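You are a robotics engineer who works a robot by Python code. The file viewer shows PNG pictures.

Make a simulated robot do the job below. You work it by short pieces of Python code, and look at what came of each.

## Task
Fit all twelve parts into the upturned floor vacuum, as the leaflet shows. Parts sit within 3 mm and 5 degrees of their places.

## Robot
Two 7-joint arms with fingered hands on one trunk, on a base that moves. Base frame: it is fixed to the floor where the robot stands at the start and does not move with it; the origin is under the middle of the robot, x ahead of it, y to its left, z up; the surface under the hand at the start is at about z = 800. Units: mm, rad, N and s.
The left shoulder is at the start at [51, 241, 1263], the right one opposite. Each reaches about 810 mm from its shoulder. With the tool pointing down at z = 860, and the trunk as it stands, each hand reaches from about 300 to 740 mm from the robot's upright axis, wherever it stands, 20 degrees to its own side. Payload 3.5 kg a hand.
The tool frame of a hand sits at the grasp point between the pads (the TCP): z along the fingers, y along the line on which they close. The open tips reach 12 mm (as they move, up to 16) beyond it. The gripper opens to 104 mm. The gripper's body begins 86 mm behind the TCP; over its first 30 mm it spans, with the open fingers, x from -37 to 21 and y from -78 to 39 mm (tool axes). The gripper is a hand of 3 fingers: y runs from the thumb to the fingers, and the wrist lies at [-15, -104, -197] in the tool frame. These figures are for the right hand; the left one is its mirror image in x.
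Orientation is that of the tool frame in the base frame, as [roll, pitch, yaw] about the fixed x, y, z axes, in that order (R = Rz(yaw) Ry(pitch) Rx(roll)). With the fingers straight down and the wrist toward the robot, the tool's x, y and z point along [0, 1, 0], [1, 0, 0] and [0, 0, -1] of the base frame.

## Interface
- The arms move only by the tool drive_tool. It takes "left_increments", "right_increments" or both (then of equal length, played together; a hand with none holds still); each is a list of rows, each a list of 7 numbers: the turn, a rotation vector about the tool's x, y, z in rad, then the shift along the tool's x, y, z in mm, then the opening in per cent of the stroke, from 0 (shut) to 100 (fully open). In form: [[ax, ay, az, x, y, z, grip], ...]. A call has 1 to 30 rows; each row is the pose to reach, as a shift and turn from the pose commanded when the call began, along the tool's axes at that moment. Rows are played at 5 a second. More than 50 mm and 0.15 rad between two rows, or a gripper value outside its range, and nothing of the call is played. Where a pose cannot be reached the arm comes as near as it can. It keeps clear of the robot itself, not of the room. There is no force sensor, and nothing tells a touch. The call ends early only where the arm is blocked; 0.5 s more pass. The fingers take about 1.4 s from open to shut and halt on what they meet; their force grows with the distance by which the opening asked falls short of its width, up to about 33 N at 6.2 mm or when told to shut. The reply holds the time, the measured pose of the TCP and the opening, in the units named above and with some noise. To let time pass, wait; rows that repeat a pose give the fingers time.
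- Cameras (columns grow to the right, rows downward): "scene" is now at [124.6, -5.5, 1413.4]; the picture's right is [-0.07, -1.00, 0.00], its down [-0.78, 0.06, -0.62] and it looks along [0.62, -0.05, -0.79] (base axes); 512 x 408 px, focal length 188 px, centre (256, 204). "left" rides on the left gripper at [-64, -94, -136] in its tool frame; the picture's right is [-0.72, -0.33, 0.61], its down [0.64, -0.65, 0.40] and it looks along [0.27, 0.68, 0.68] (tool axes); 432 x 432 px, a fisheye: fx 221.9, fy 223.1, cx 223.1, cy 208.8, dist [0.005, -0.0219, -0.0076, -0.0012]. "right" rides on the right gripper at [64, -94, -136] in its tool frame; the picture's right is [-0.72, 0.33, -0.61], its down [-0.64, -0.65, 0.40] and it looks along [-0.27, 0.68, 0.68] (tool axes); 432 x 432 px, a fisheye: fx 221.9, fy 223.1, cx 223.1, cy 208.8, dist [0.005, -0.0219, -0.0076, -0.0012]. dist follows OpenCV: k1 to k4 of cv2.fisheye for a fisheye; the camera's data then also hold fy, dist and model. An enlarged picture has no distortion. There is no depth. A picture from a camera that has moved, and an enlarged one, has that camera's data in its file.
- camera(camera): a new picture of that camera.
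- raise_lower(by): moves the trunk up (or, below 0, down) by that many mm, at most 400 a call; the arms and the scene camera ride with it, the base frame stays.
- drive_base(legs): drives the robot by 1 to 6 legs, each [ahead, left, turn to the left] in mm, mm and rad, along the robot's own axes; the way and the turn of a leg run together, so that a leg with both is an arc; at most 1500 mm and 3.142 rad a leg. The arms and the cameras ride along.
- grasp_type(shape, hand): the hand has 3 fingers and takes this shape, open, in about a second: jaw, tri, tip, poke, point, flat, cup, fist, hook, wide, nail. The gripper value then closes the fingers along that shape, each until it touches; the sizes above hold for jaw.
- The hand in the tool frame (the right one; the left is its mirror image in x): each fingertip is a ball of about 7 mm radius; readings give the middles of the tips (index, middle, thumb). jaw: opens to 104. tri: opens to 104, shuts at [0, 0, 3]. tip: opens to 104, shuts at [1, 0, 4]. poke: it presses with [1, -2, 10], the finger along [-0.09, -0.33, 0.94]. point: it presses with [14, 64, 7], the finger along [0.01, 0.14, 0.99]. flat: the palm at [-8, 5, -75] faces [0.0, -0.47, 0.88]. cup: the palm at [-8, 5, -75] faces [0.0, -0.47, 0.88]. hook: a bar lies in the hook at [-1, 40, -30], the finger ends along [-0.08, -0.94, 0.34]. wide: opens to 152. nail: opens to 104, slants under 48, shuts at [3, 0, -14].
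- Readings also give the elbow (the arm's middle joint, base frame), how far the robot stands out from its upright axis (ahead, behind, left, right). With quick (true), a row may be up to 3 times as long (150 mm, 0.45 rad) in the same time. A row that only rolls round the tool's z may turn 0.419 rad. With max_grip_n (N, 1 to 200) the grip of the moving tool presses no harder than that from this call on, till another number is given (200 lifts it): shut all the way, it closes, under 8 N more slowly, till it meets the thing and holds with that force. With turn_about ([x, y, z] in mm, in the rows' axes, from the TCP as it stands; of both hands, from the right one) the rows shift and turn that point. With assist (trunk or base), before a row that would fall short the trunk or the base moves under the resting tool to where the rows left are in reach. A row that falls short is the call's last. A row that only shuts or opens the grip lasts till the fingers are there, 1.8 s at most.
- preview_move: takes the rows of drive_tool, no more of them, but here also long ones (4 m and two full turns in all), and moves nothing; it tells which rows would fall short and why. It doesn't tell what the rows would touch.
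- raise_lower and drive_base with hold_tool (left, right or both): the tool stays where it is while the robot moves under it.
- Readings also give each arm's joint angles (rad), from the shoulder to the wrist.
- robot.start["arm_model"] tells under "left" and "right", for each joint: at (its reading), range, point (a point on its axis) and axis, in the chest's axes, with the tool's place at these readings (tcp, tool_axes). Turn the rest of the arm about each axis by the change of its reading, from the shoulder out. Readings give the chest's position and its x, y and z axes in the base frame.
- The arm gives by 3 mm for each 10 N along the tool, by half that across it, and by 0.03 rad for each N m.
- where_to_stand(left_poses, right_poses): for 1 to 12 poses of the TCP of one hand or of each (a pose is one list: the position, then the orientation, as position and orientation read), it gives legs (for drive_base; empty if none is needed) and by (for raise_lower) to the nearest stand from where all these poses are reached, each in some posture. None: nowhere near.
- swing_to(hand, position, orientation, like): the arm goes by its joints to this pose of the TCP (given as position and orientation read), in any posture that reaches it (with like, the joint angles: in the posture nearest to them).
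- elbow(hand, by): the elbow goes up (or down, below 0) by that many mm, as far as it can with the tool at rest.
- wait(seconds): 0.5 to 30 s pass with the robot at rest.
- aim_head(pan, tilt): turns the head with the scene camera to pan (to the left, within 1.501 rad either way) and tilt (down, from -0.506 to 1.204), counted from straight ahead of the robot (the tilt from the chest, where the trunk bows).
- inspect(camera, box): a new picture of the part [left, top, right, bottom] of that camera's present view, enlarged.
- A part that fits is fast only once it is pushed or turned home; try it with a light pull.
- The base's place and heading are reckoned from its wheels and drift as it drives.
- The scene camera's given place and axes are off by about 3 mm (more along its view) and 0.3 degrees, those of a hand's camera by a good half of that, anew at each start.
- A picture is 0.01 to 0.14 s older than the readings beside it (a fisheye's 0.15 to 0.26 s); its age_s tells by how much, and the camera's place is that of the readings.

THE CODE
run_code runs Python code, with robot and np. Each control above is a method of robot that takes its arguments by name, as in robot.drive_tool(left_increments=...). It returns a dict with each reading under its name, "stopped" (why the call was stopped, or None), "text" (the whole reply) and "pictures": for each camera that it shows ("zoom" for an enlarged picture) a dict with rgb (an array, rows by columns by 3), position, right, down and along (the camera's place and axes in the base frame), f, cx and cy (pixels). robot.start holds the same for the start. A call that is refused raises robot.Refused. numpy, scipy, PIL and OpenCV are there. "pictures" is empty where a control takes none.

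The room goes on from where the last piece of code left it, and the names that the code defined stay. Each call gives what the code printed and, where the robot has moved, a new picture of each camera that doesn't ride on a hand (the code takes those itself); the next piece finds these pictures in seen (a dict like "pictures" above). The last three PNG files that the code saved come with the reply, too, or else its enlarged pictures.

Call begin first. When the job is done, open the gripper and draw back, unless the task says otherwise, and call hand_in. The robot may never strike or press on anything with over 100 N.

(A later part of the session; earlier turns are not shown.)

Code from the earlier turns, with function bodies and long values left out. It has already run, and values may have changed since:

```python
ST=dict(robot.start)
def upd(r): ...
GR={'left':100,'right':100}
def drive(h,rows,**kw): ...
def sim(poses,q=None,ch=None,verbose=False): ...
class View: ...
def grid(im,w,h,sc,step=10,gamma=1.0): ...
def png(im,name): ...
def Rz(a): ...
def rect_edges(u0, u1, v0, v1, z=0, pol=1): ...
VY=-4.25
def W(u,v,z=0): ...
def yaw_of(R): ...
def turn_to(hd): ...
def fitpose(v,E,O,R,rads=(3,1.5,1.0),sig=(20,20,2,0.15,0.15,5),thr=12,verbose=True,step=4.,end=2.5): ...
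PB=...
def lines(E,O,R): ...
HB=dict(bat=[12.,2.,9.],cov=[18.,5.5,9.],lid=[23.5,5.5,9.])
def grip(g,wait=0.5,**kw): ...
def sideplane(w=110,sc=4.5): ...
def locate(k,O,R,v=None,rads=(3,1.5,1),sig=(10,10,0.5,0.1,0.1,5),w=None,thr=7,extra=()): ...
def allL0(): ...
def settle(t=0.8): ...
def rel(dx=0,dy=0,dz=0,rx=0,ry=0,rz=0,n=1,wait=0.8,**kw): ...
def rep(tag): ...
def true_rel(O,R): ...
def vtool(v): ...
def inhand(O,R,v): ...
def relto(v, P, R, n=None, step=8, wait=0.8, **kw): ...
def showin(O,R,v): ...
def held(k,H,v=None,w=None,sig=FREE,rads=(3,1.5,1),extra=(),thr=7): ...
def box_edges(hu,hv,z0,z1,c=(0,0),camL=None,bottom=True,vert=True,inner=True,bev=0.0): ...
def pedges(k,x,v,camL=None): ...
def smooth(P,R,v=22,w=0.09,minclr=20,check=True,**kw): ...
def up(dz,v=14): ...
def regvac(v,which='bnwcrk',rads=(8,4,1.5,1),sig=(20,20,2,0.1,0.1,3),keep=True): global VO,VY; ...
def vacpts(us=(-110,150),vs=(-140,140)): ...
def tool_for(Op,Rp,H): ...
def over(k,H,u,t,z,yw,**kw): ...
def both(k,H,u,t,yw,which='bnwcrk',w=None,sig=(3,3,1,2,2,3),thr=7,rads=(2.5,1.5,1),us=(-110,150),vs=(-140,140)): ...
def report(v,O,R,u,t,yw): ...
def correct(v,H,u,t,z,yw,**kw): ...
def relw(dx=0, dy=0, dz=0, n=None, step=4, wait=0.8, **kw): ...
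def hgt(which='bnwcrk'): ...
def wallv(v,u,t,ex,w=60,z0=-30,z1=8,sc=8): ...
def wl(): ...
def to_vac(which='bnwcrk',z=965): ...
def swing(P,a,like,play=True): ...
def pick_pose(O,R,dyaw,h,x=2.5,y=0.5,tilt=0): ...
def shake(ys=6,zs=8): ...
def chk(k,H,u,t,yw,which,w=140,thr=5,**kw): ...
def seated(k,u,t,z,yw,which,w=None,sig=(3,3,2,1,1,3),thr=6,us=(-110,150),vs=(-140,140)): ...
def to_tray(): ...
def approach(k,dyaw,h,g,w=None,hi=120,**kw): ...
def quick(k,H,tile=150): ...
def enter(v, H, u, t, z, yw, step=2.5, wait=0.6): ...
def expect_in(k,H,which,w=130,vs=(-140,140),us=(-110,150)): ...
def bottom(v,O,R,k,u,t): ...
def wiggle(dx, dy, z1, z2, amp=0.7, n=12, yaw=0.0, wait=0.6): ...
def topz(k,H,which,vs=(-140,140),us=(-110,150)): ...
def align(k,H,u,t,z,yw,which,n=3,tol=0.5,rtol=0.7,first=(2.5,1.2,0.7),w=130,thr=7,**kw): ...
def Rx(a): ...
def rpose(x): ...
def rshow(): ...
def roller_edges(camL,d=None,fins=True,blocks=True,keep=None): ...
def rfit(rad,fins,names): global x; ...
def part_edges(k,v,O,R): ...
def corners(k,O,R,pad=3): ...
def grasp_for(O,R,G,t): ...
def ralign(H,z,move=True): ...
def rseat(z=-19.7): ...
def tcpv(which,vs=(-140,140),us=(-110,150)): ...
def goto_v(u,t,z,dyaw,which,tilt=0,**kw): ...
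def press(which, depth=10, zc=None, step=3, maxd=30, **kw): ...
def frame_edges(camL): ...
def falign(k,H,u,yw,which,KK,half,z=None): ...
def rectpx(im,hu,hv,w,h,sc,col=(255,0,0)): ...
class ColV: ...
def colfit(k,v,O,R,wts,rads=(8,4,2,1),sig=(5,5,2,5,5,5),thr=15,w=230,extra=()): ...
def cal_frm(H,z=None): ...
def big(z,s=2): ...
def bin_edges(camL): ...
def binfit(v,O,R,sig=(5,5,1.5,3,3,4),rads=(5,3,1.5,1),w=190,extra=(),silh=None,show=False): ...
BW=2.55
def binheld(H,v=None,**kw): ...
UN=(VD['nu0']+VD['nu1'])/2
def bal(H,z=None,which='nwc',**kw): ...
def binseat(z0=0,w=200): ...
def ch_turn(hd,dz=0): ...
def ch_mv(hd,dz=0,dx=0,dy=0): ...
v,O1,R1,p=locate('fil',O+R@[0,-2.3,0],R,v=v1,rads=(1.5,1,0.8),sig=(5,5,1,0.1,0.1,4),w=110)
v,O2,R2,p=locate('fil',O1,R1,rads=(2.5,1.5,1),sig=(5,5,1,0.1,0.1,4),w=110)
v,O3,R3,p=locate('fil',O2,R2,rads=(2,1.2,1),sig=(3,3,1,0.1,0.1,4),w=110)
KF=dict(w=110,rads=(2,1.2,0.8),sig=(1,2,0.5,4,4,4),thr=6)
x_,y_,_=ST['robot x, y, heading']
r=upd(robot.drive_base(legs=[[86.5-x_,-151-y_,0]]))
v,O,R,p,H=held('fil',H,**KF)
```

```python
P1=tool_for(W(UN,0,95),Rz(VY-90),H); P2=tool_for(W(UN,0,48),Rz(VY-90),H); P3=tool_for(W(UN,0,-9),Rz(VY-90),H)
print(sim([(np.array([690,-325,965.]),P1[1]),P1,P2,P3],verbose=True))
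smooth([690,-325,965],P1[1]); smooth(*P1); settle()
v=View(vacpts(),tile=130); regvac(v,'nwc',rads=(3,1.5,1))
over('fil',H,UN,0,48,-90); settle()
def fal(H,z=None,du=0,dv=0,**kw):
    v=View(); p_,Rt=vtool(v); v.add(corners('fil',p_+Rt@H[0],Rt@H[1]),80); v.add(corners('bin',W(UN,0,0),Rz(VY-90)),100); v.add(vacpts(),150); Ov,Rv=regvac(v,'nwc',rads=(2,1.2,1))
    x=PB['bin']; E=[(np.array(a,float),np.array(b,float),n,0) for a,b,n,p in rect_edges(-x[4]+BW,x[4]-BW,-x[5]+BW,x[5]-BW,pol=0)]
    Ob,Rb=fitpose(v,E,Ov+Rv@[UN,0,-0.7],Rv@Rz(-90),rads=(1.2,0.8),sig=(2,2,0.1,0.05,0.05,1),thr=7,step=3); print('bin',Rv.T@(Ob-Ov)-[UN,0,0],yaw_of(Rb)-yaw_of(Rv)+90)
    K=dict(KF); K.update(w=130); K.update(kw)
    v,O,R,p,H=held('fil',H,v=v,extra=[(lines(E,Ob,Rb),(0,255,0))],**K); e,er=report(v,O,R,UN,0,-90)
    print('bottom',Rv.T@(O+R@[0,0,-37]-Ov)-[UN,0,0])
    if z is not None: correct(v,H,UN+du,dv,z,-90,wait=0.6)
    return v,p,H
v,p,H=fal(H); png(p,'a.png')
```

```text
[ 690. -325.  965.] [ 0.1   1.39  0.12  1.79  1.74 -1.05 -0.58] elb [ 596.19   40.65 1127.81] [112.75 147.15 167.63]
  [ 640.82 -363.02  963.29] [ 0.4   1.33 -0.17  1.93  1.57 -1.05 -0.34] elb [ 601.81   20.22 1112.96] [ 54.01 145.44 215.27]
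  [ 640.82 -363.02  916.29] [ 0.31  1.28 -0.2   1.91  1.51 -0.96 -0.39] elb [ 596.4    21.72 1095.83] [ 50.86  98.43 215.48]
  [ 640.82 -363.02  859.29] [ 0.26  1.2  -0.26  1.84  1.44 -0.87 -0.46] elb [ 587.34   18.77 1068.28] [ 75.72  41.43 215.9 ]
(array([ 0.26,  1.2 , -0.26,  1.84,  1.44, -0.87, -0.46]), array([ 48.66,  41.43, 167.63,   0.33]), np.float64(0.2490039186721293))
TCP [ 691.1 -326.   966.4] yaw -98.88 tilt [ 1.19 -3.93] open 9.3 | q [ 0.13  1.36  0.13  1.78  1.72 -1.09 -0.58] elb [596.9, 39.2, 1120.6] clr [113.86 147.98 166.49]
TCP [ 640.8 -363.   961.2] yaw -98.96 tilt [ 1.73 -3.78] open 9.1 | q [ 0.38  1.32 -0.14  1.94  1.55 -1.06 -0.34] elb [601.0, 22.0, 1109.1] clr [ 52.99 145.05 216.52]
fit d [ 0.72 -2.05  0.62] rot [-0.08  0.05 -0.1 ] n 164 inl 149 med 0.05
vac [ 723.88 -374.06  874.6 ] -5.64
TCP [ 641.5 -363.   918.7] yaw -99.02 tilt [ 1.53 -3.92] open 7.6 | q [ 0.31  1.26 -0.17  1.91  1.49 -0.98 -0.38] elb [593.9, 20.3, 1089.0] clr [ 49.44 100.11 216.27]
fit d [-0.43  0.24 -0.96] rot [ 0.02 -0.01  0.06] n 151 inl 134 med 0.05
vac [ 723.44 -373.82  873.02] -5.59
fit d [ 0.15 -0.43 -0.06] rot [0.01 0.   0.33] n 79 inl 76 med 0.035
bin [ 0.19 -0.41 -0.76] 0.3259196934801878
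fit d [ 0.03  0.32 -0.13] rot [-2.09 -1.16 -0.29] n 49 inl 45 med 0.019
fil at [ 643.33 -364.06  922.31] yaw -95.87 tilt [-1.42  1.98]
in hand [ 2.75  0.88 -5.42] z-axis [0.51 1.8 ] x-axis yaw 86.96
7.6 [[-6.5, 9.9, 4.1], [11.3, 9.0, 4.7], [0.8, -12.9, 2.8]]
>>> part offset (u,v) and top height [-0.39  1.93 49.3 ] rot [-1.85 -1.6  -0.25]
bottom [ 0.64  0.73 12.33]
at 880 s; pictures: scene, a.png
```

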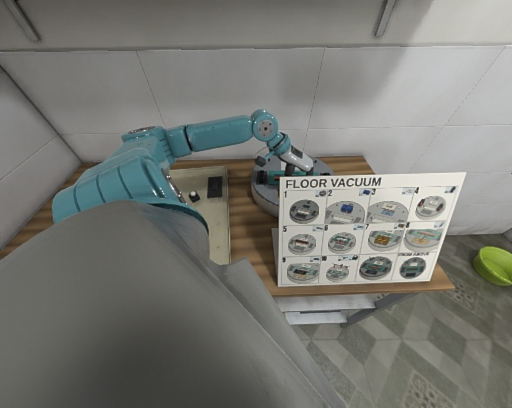

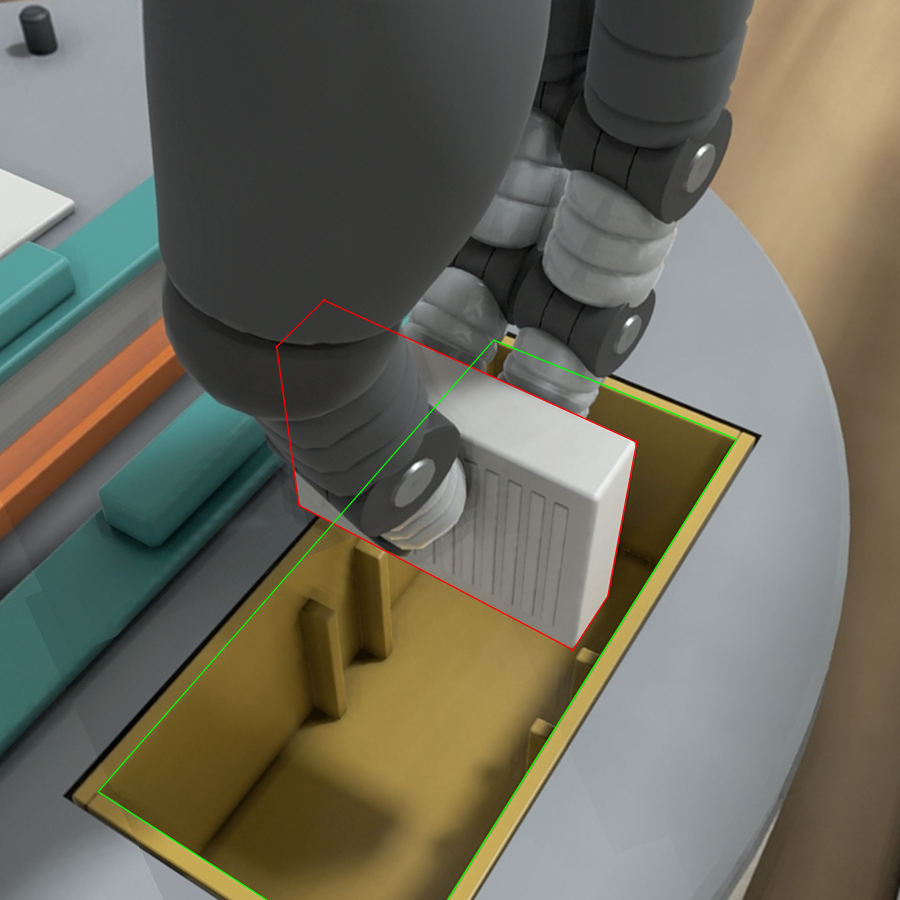

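```python
correct(v,H,UN+0.15,-0.3,40,-89.7,wait=0.8,n=3)
v,p,H=fal(H); png(p,'a.png')
```

```text
rel [0.14 1.47 9.32] [ 1.77 -1.68 -0.59]
fit d [0.68 0.73 0.06] rot [ 0.04  0.06 -0.03] n 150 inl 143 med 0.05
vac [ 724.13 -373.1   874.04] -5.62
fit d [ 0.14 -0.38 -0.03] rot [ 0.01 -0.    0.3 ] n 71 inl 62 med 0.023
bin [ 0.18 -0.36 -0.73] 0.30101190663059185
fit d [-0.14 -0.16 -0.05] rot [ 0.07 -0.12  0.49] n 49 inl 45 med 0.017
fil at [ 643.7  -365.58  914.34] yaw -94.86 tilt [0.09 0.07]
in hand [ 2.64  1.06 -5.37] z-axis [0.4  1.89] x-axis yaw 86.47
7.7 [[-6.5, 9.9, 4.1], [11.3, 9.0, 4.7], [0.4, -12.0, 3.6]]
>>> part offset (u,v) and top height [-0.53 -0.38 40.21] rot [-0.1   0.01  0.76]
bottom [-0.54 -0.44  3.21]
at 882 s; pictures: scene, a.png
```

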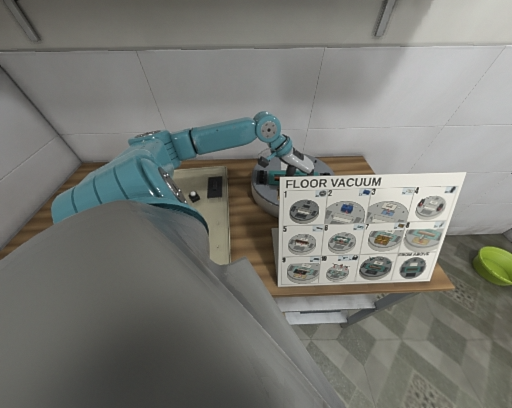

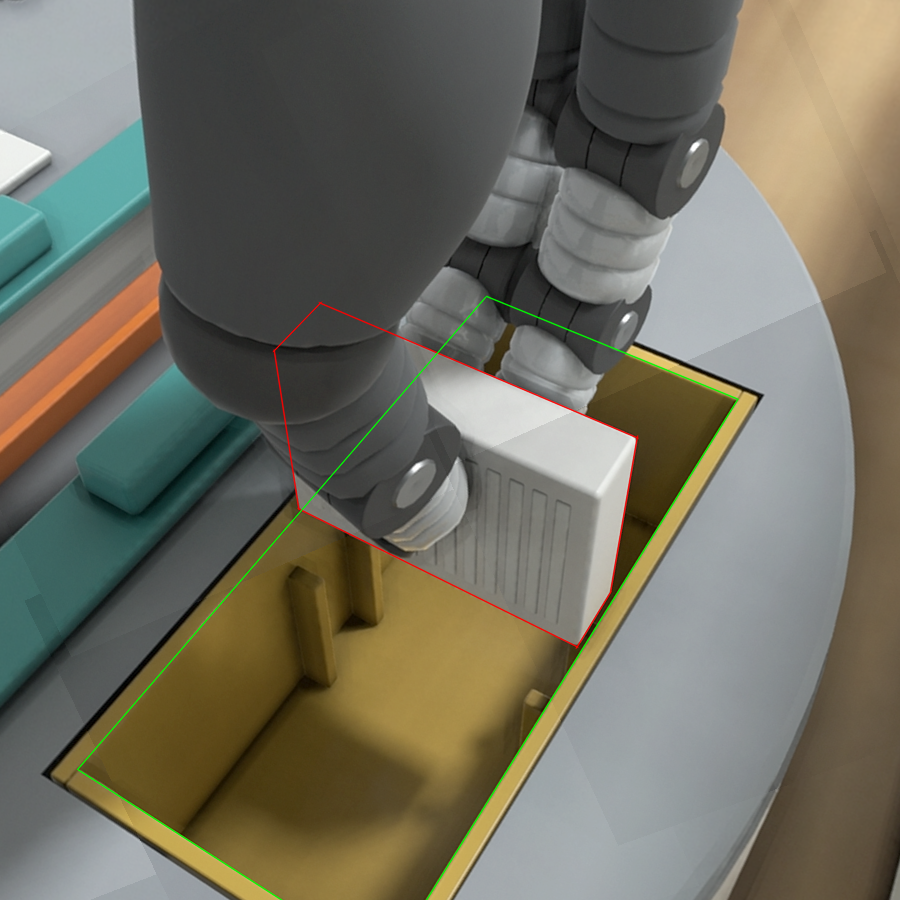

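```python
rel(rz=0.4,wait=0.5)
wiggle(0.6,0,2.5,8,amp=0.5,n=12); relw(dz=-4,step=2)
v,p,H=fal(H); png(p,'a.png')
```

```text
fit d [ 0.87 -0.12 -0.22] rot [0.11 0.08 0.06] n 150 inl 140 med 0.047
vac [ 724.99 -373.21  873.76] -5.56
fit d [ 0.12 -0.44 -0.03] rot [ 0.01 -0.    0.3 ] n 79 inl 68 med 0.029
bin [ 0.17 -0.43 -0.72] 0.2961271596727926
fit d [ 0.16 -0.23 -0.09] rot [ 0.61  0.85 -0.58] n 46 inl 40 med 0.021
fil at [ 645.65 -366.89  901.78] yaw -95.87 tilt [ 0.95 -0.69]
in hand [ 2.83  1.26 -5.27] z-axis [1.34 2.36] x-axis yaw 87.06
7.6 [[-6.5, 9.9, 4.1], [10.9, 10.0, 4.3], [0.4, -12.0, 3.6]]
>>> part offset (u,v) and top height [ 0.66 -1.34 27.89] rot [ 0.49  0.92 -0.31]
bottom [ 0.07 -1.02 -9.1 ]
at 888 s; pictures: scene, a.png
```

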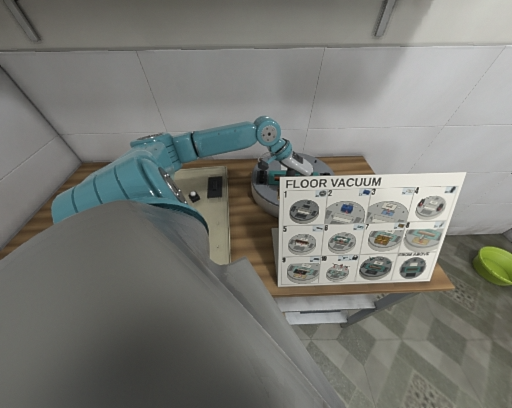

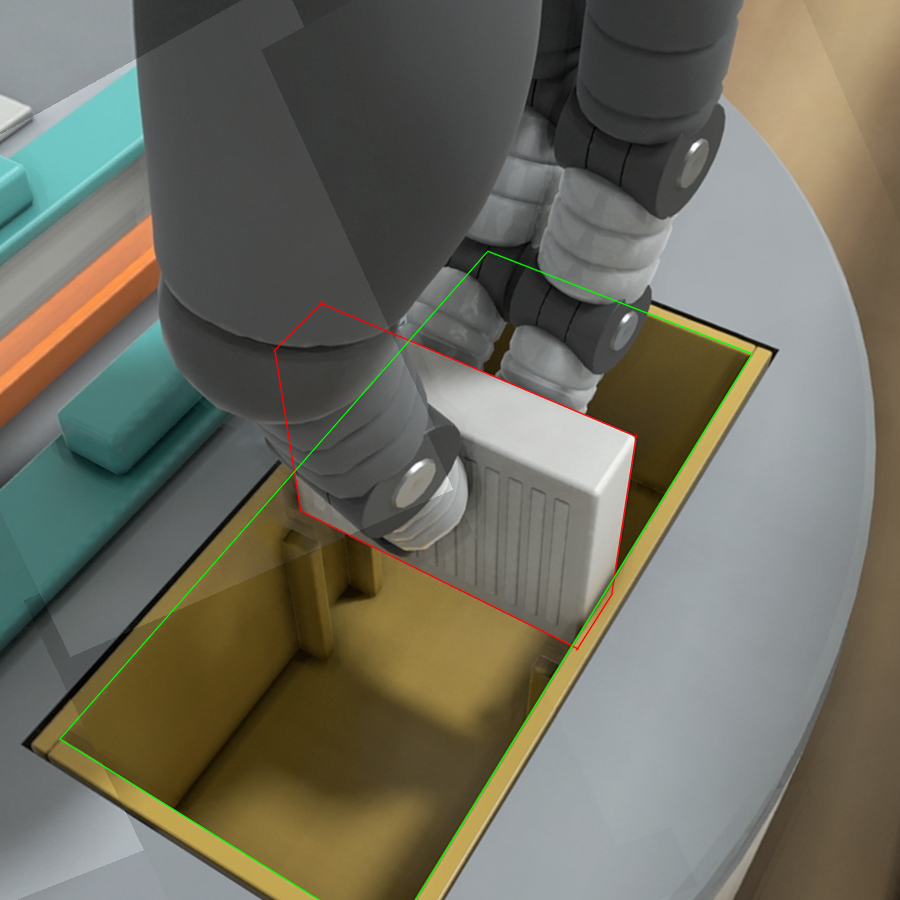

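```python
wiggle(-0.2,0.75,2.5,9,amp=0.5,n=12,yaw=0.4)
v,p,H=fal(H); png(p,'a.png')
```

```text
fit d [-0.8   0.12 -0.88] rot [ 0.05 -0.08 -0.14] n 146 inl 142 med 0.034
vac [ 724.19 -373.09  873.1 ] -5.7
fit d [ 0.14 -0.43 -0.03] rot [ 0.01 -0.    0.31] n 86 inl 72 med 0.037
bin [ 0.18 -0.41 -0.73] 0.31122162864977554
fit d [ 0.06  0.11 -0.03] rot [-0.09  0.8  -0.35] n 44 inl 36 med 0.045
fil at [ 644.83 -365.35  892.32] yaw -96.35 tilt [ 1.61 -0.63]
in hand [ 2.87  1.14 -5.24] z-axis [2.11 2.16] x-axis yaw 87.41
7.5 [[-6.5, 9.9, 4.1], [10.9, 10.0, 4.3], [0.4, -12.0, 3.6]]
>>> part offset (u,v) and top height [ 0.58 -0.15 19.33] rot [ 0.4   1.75 -0.65]
bottom [ -0.55   0.11 -17.65]
at 893 s; pictures: scene, a.png
```

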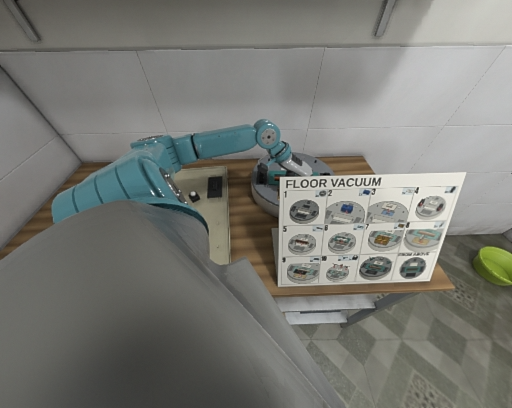

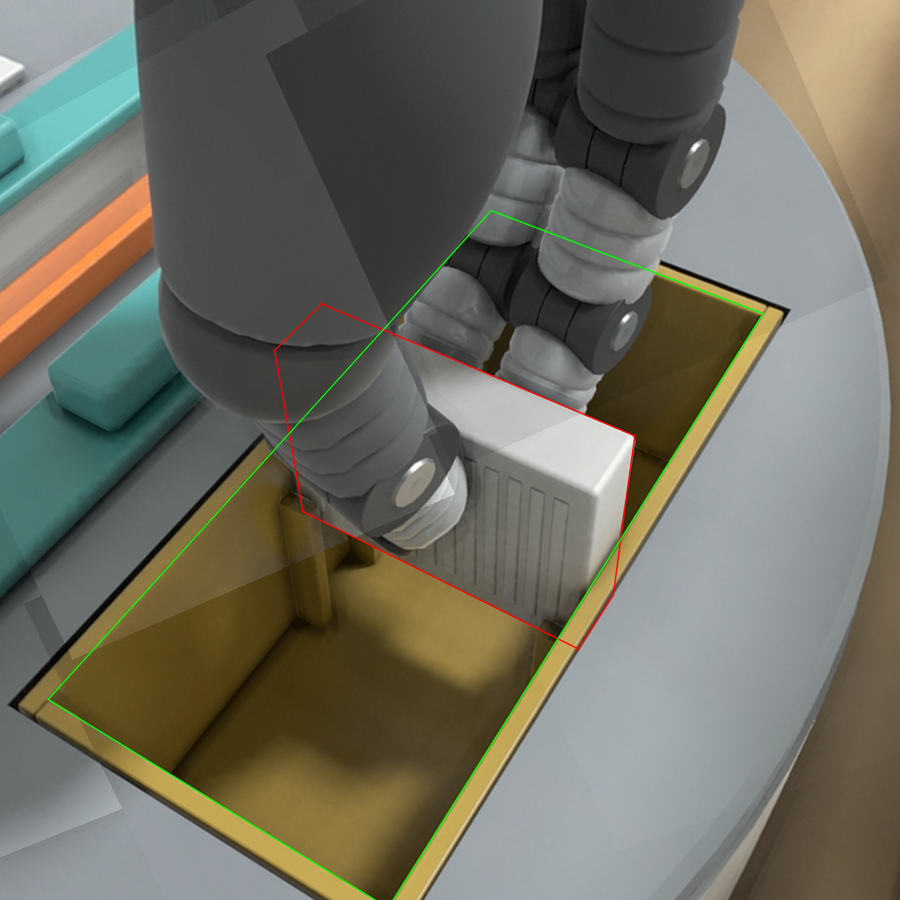

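```python
v,t=tcpv('nwc')
relw(dx=-0.2,dz=-13,step=2.5,wait=0.6); v,t=tcpv('nwc')
relw(dz=-13,step=2.5,wait=0.6); v,t=tcpv('nwc')
p=v.persp(v.vac[0]+v.vac[1]@[UN,0,-10],130,900,gamma=0.8); png(p,'a.png')
```

```text
TCP in vac [-82.28   0.94  13.95] vac [ 723.99 -373.06] -5.72 7.5 [[-6.5, 9.9, 4.1], [10.9, 10.0, 4.3], [0.4, -12.0, 3.6]]
TCP in vac [-81.79   0.79   1.34] vac [ 724.31 -373.08] -5.62 7.5 [[-6.5, 9.9, 4.1], [10.9, 10.0, 4.3], [0.4, -12.0, 3.6]]
TCP in vac [-82.67   0.69 -12.48] vac [ 723.74 -373.78] -5.59 7.0 [[-6.5, 9.9, 4.1], [10.9, 10.0, 4.3], [0.4, -12.0, 3.6]]
at 897 s; pictures: scene, a.png
```

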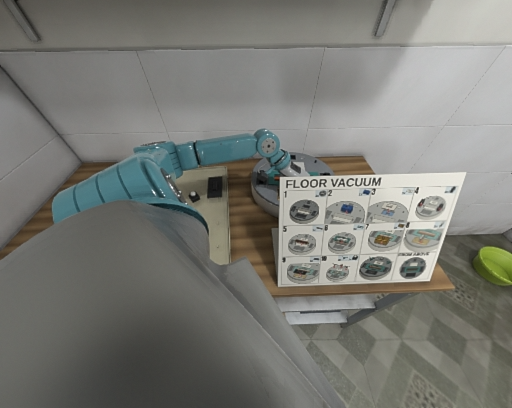

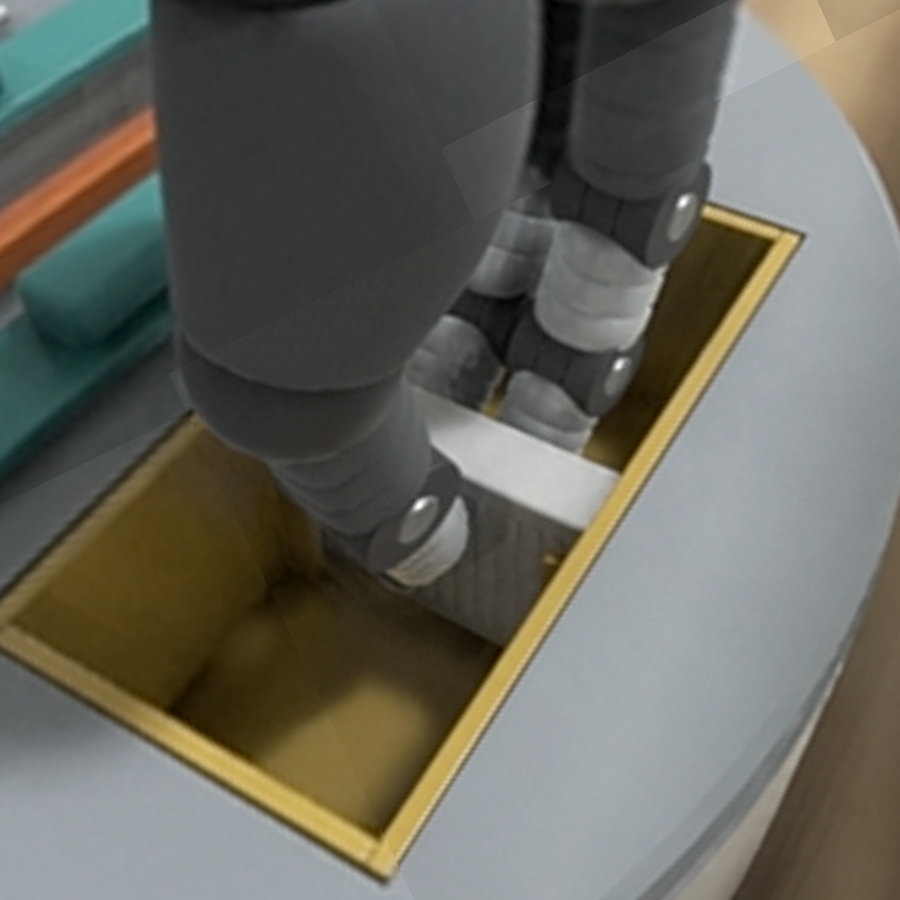

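```python
relw(dz=-4.5,step=1.5,wait=0.6); v,t=tcpv('nwc')
grip(20,wait=0.6); relw(dz=28,step=5,wait=0.5); grip(3,max_grip_n=8)
goto_v(UN-2.5,8,8,-90,'nwc',step=5)
v,t=tcpv('nwc'); p=v.persp(v.vac[0]+v.vac[1]@[UN,0,-10],130,900,gamma=0.8); png(p,'a.png')
```

```text
TCP in vac [-82.63   0.37 -14.48] vac [ 723.72 -373.54] -5.59 7.0 [[-6.5, 9.9, 4.1], [10.9, 10.0, 4.3], [0.4, -12.0, 3.6]]
grip 20 open 20.8 [[-6.1, 17.2, 3.9], [10.8, 17.4, 4.1], [-0.6, -18.3, 3.8]]
grip 3 open 2.7 [[-6.3, 7.9, 4.3], [11.0, 9.6, 3.7], [-0.2, -9.2, 3.0]]
TCP in vac [-82.18   1.03  11.68] vac [ 724.09 -373.2 ] -5.67 2.7 [[-6.3, 7.9, 4.3], [11.0, 9.6, 3.7], [-0.2, -9.2, 3.0]]
rel [-1.02 -7.04  3.45] [ 1.76 -0.25 -3.22]
TCP in vac [-82.57   7.75   8.24] vac [ 724.15 -373.57] -5.67 2.7 [[-6.3, 7.9, 4.3], [11.0, 9.6, 3.7], [-0.2, -9.2, 3.0]]
at 905 s; pictures: scene, a.png
```

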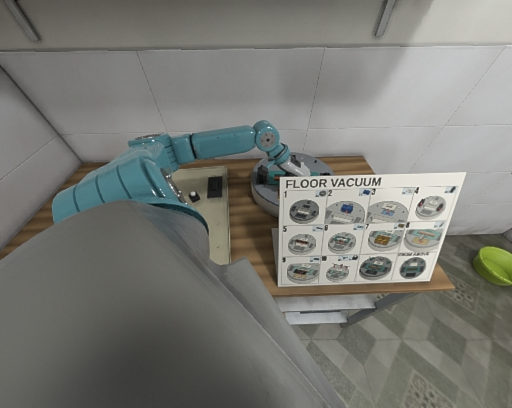

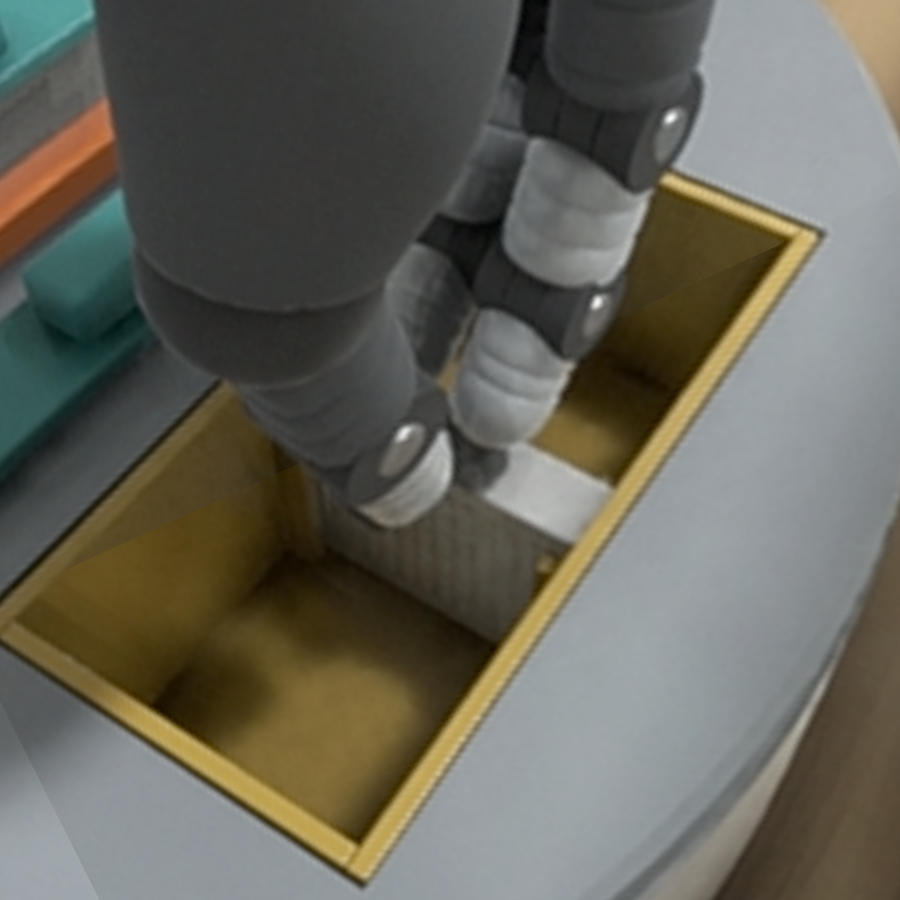

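```python
t=press('nwc',depth=8,zc=2.5,maxd=18)
relw(dz=55,step=8); grip(80)
v=View(); v.add(corners('bin',W(UN,0,0),Rz(VY-90)),80); v.add(vacpts(),150); Ov,Rv=regvac(v,'nwc',rads=(2,1.2,1))
O=Ov+Rv@[UN,-0.3,-9.2]; R=Rv@Rz(-90)
E=[(np.array(a,float),np.array(b,float),n,0) for a,b,n,p in rect_edges(-5.95,5.95,-25.7,25.7,pol=0)]
png(v.persp(O,130,900,gamma=0.8,lines=[(lines(E,O,R),(255,0,0))]),'a.png')
```

```text
TCP in vac [-82.57   7.75   8.24] vac [ 724.15 -373.57] -5.67 2.7 [[-6.3, 7.9, 4.3], [11.0, 9.6, 3.7], [-0.2, -9.2, 3.0]]
cmd 2.5 TCP in vac [-82.55   7.47   2.88] vac [ 723.38 -372.86] -5.56 2.8 [[-6.3, 7.9, 4.3], [10.8, 8.6, 4.2], [-0.1, -9.6, 2.5]]
cmd -0.5 TCP in vac [-82.62   6.89   3.  ] vac [ 722.63 -372.91] -5.62 2.4 [[-6.3, 6.4, 3.8], [11.0, 8.5, 3.5], [-0.1, -9.6, 2.5]]
cmd -3.5 TCP in vac [-82.36   6.12   2.55] vac [ 723.92 -374.04] -5.62 1.8 [[-6.3, 6.4, 3.8], [10.9, 8.1, 3.8], [-0.1, -9.6, 2.5]]
cmd -6.2 TCP in vac [-82.48   6.41   2.17] vac [ 722.75 -374.74] -5.64 4.0 [[-6.1, 7.8, 3.0], [11.1, 8.9, 2.5], [-0.1, -9.6, 2.5]]
grip 80 open 81.6 [[-5.7, 49.4, 4.4], [11.3, 47.7, 4.5], [-0.2, -50.4, 3.8]]
fit d [-1.11  0.42 -0.15] rot [0.09 0.12 0.1 ] n 176 inl 164 med 0.058
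vac [ 723.08 -372.67  873.83] -5.6
at 917 s; pictures: scene, a.png
```

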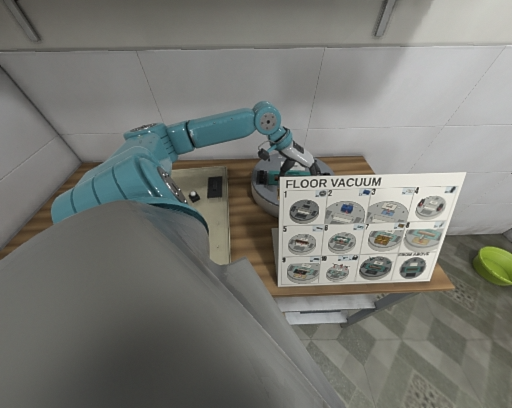

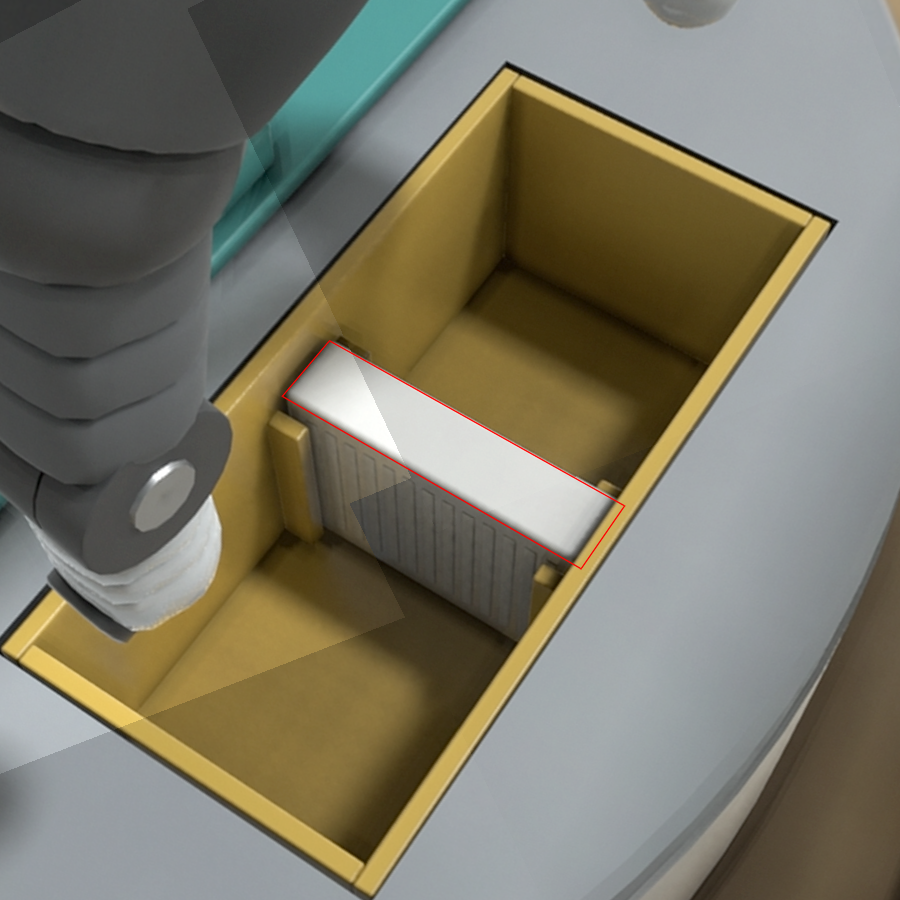

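```python
smooth([690,-330,970],-96)
to_tray()
print(HB)
grip(68)
O=np.array(PB['lid'][:3]); R=Rz(PB['lid'][3])
smooth([O[0],O[1],950],5,v=30,w=0.1); smooth(*pick_pose(O,R,0,60,x=2.75,y=-0.3)); settle()
v=View(corners('lid',O,R),tile=75)
png(v.persp(O,170,1000,gamma=0.6,lines=[(lines(part_edges('lid',v,O,R),O,R),(255,0,0))]),'a.png')
png(grid(v.ortho(O,PB['lid'][3],90,150,7),90,150,7,gamma=0.55),'b.png'); v0=v
```

```text
TCP [ 689.8 -330.4  969.9] yaw -96.07 tilt [ 0.04 -0.21] open 81.6 | q [ 0.37  1.37 -0.09  1.77  1.68 -1.15 -0.46] elb [606.0, 27.2, 1123.8] clr [109.51 157.75 166.84]
TCP [ 700.  -198.7  967.4] yaw -49.95 tilt [-0.04  0.31] open 81.6 | q [-0.38  0.93  0.92  2.19  1.09 -1.47  0.21] elb [512.6, 98.6, 1032.0] clr [111.58 152.92 197.42]
base [86.2, -148.4, -0.44] None
TCP [623.8 153.4 965.9] yaw -15.86 tilt [-0.08  0.26] open 81.6 | q [-0.38  0.93  0.92  2.19  1.09 -1.47  0.21] elb [301.2, 298.3, 1033.7] clr [372.23 152.23 257.01]
{'bat': array([11.9,  2. , 10. ]), 'cov': array([17.92,  6.19,  8.18]), 'lid': array([24.1 ,  6.86,  8.59]), 'frm': array([21.77,  6.09,  7.35])}
grip 68 open 69.4 [[-5.6, 42.4, 4.1], [11.3, 42.7, 3.8], [0.3, -42.5, 2.7]]
TCP [758.  -68.8 950.2] yaw 4.82 tilt [-0.21  0.1 ] open 69.4 | q [ 0.93  0.78 -0.56  1.75  0.51 -1.67  0.95] elb [500.9, 142.1, 1042.1] clr [178.18 135.76 120.86]
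TCP [757.8 -72.5 874.7] yaw 4.82 tilt [-0.21  0.1 ] open 69.4 | q [ 0.81  0.76 -0.61  1.68  0.42 -1.49  1.  ] elb [478.7, 146.6, 1017.4] clr [182.26  60.08 119.21]
at 932 s; pictures: scene, a.png, b.png
```

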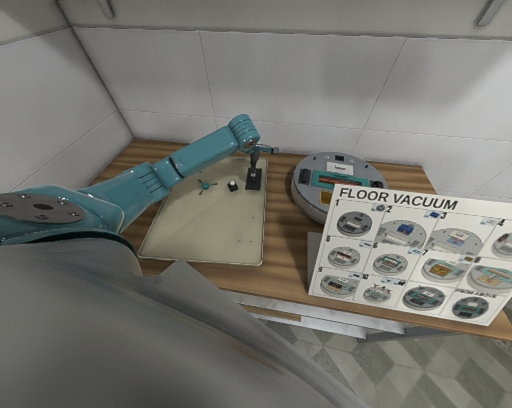

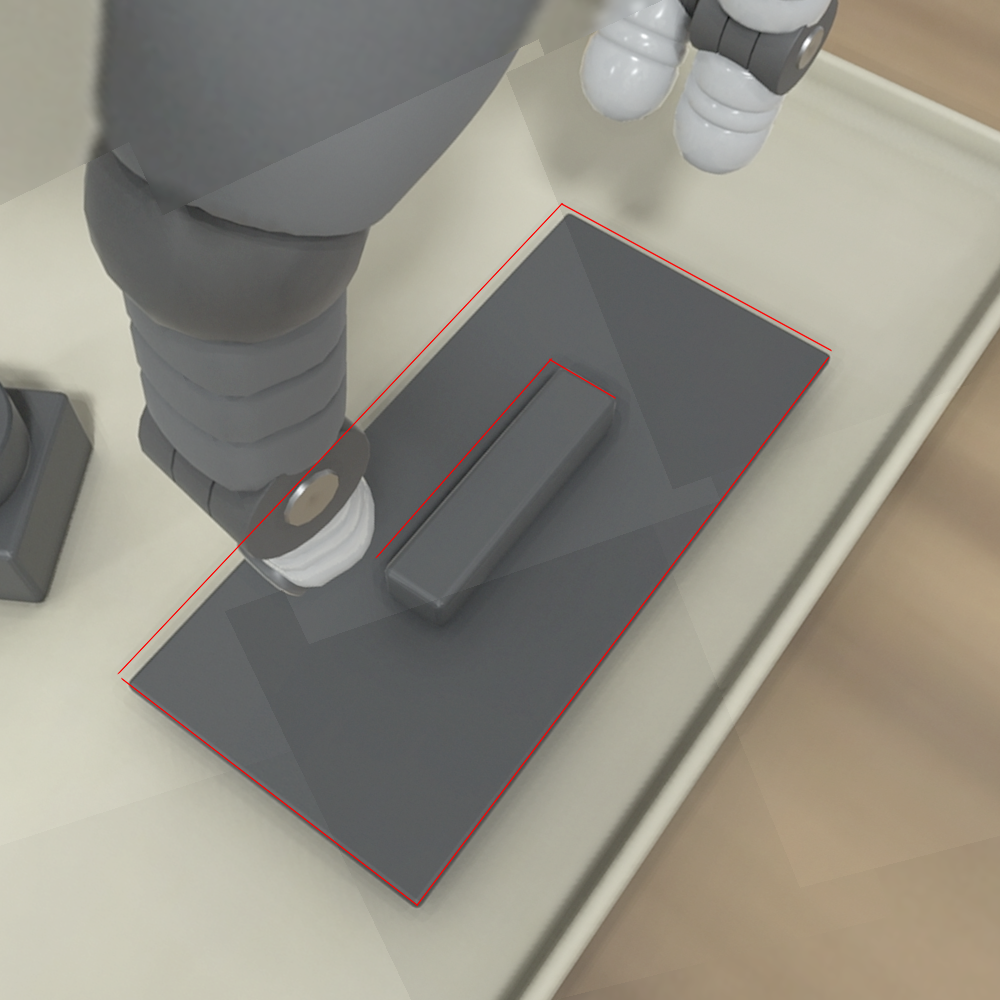

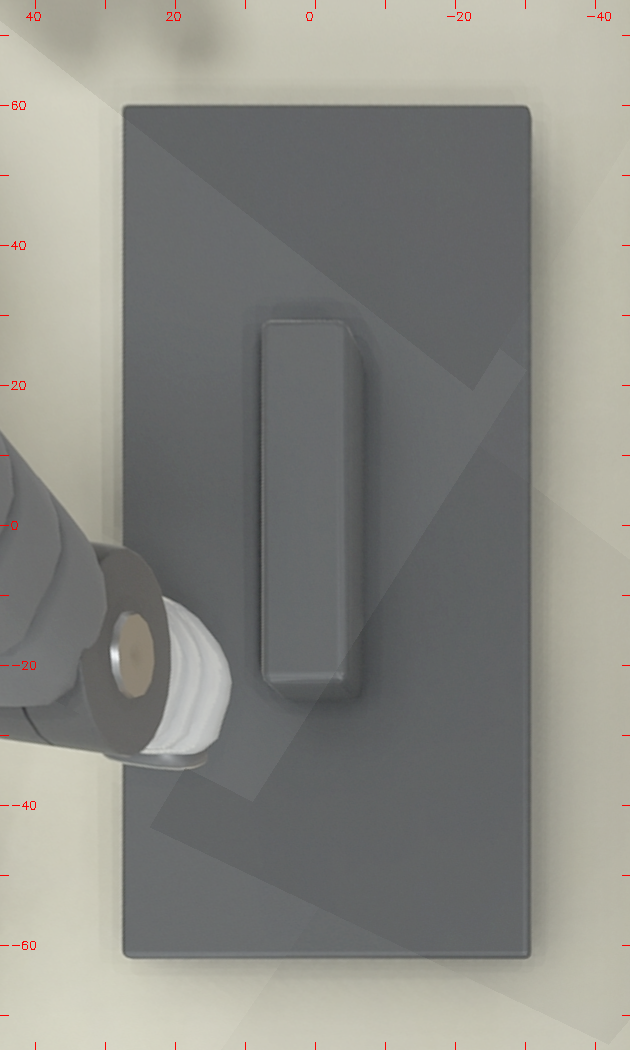

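```python
PB['lid'][4]=60.75; PB['lid'][5]=28.9; HB['lid']=np.array([24.4,6.2,8.3])
v,O1,R1,p=locate('lid',O+R@[-0.8,-1.5,0],R,v=v0,rads=(1.5,1,0.8),sig=(5,5,1.5,0.1,0.1,4),w=170)
M,r=v.lastM; E=part_edges('lid',v,O1,R1)
for i,e in enumerate(E):
    s=M[:,0]==i
    if s.any(): print(i,np.round(e[0],1),np.round(e[1],1),s.sum(),round(float(np.median(r[s])),2))
grip(58)
relto(v,*pick_pose(O1,R1,0,17,x=2.6,y=-0.3,tilt=-1),step=6)
v,O2,R2,p=locate('lid',O1,R1,rads=(2.5,1.5,1),sig=(5,5,1.5,0.1,0.1,4),w=170); showin(O2,R2,v); png(p,'a.png')
```

```text
fit d [-0.33 -0.32  0.95] rot [ 0.05  0.07 -0.  ] n 131 inl 124 med 0.044
lid at [757.57 -71.51 814.53] yaw 4.65 tilt [ 0.07 -0.05]
0 [-60.8 -28.8  -2.4] [ 60.8 -28.8  -2.4] 40 0.03
1 [-60.8  28.8  -0.1] [60.8 28.8 -0.1] 33 0.08
2 [-60.7 -28.9  -2.4] [-60.7  28.9  -2.4] 19 -0.02
3 [ 60.6 -28.9  -0.1] [60.6 28.9 -0.1] 19 -0.05
4 [-24.4   6.    8.2] [24.4  6.   8.2] 16 -0.04
5 [24.1 -6.2  8.1] [24.1  6.2  8.1] 4 0.66
grip 58 open 59.1 [[-6.2, 36.8, 4.1], [10.7, 37.6, 4.0], [0.4, -38.0, 2.4]]
rel [-0.52 -0.35 42.45] [-1.19 -0.02  0.21]
fit d [0.24 1.02 0.1 ] rot [ 0.    0.05 -0.1 ] n 118 inl 111 med 0.034
lid at [757.81 -70.49 814.63] yaw 4.55 tilt [ 0.12 -0.05]
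in hand [ 3.14 -0.88 16.89] z-axis [-0.53  1.38] x-axis yaw 90.2
at 936 s; pictures: scene, a.png
```

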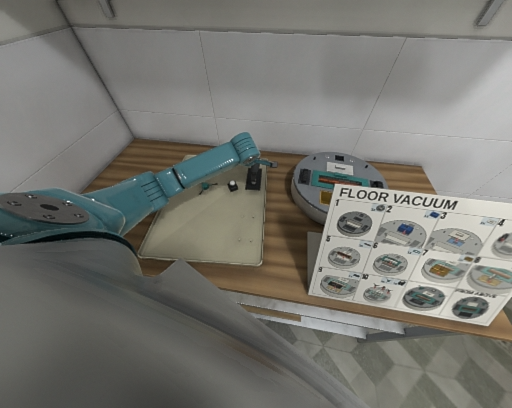

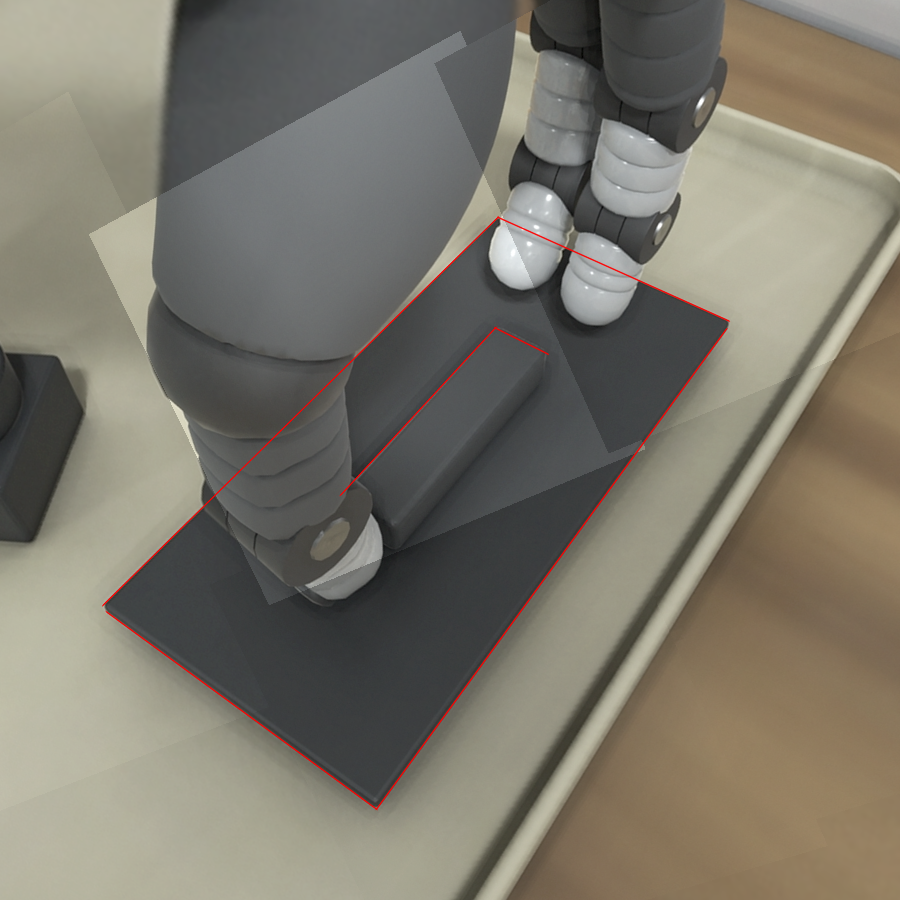

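```python
grip(51)
relto(v,*pick_pose(O2,R2,0,9.7,x=2.6,y=-0.3,tilt=-1),step=2)
grip(35,wait=0.8,max_grip_n=9)
KL=dict(w=170,rads=(2.5,1.2,0.8),sig=(3,3,1,3,3,4),thr=7)
v,O,R,p=locate('lid',O2,R2,**KL); H=showin(O,R,v); png(p,'a.png')
rel(dz=-7,n=4,wait=1.0)
v,O,R,p,H=held('lid',H,**KL); png(p,'b.png')
```

```text
grip 51 open 52.5 [[-6.3, 34.1, 4.1], [10.7, 33.7, 4.0], [0.1, -34.1, 2.8]]
rel [ 0.46 -0.55  7.22] [0.27 0.46 0.21]
grip 35 open 44.5 [[-5.8, 29.1, 4.0], [12.8, 28.6, 3.5], [0.4, -31.2, 3.2]]
fit d [ 1.82 -0.3  -1.24] rot [-0.18  0.23  0.32] n 104 inl 94 med 0.036
lid at [759.62 -70.79 813.4 ] yaw 4.87 tilt [0.35 0.13]
in hand [ 2.61  0.64 11.14] z-axis [0.23 1.45] x-axis yaw 89.46
fit d [-0.59  0.04 -0.37] rot [ 0.14 -0.31  0.21] n 104 inl 95 med 0.02
lid at [757.94 -70.4  819.63] yaw 5.12 tilt [-0.06  0.03]
in hand [ 2.7   0.05 11.5 ] z-axis [0.11 1.13] x-axis yaw 89.25
42.8 [[-5.8, 29.1, 4.0], [11.3, 28.6, 3.3], [0.4, -31.2, 3.2]]
at 944 s; pictures: scene, a.png, b.png
```

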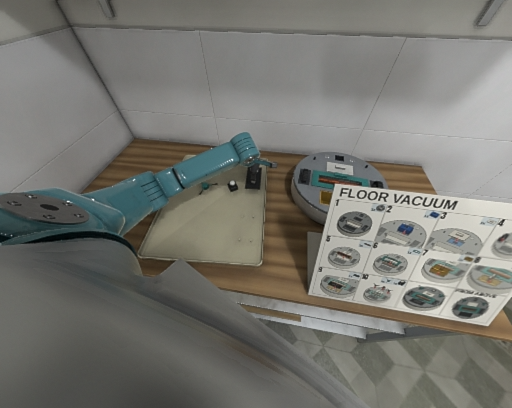

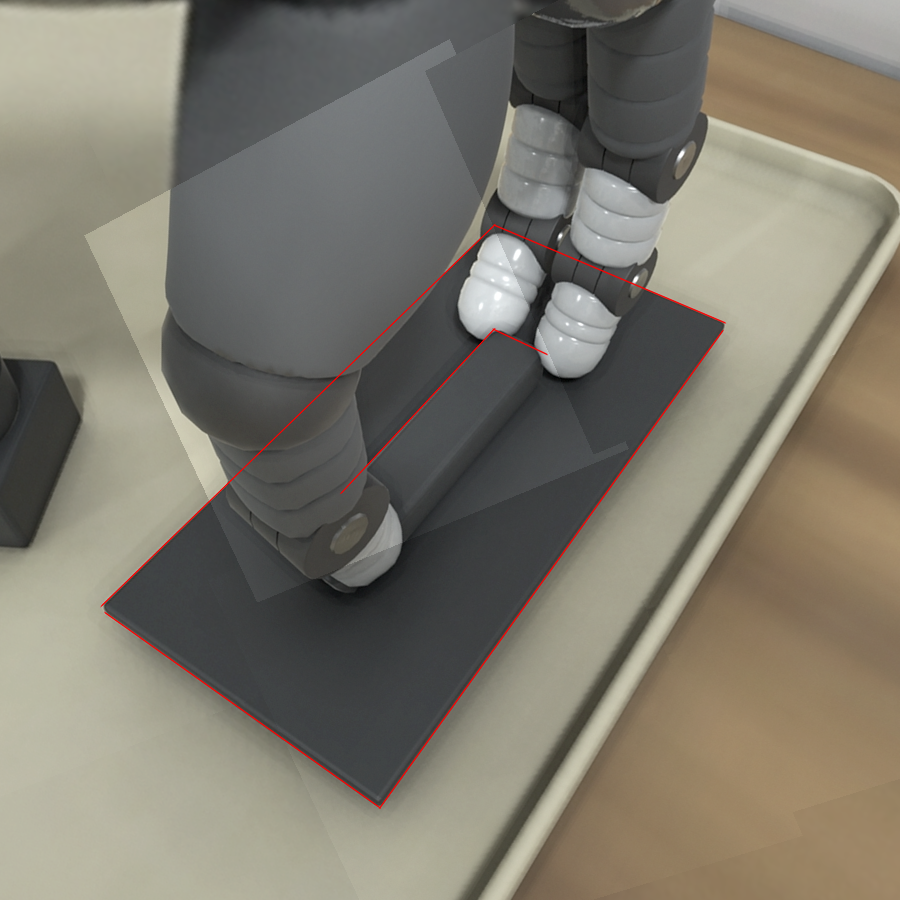

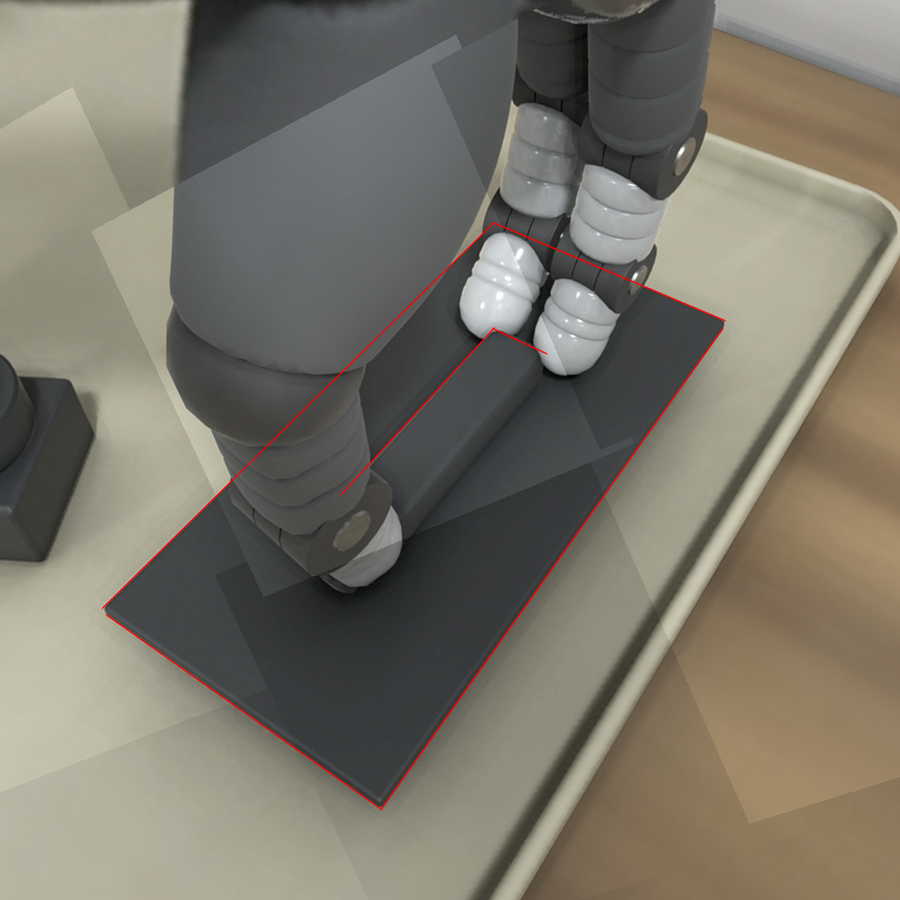

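```python
shake(ys=4,zs=5); v,O,R,p,H=held('lid',H,**KL)
drive('left',[[0,0,0,x,0,0,GR['left']] for x in (5,0,5,0)]); settle(6); v,O,R,p,H=held('lid',H,**KL); png(p,'a.png')
```

```text
fit d [-0.09 -0.07 -0.04] rot [-0.31 -0.03 -0.05] n 106 inl 95 med 0.033
lid at [758.47 -70.01 819.39] yaw 4.98 tilt [-0.21  0.27]
in hand [ 2.64 -0.05 11.54] z-axis [0.42 1.13] x-axis yaw 89.3
42.7 [[-5.8, 29.1, 4.0], [11.3, 28.6, 3.3], [0.4, -31.2, 3.2]]
fit d [-0. -0.  0.] rot [-0.  0. -0.] n 106 inl 95 med 0.035
lid at [758.57 -69.73 819.88] yaw 4.97 tilt [-0.2   0.27]
in hand [ 2.64 -0.05 11.53] z-axis [0.42 1.13] x-axis yaw 89.3
42.7 [[-5.8, 29.1, 4.0], [11.3, 28.6, 3.3], [0.4, -31.2, 3.2]]
at 957 s; pictures: scene, a.png
```

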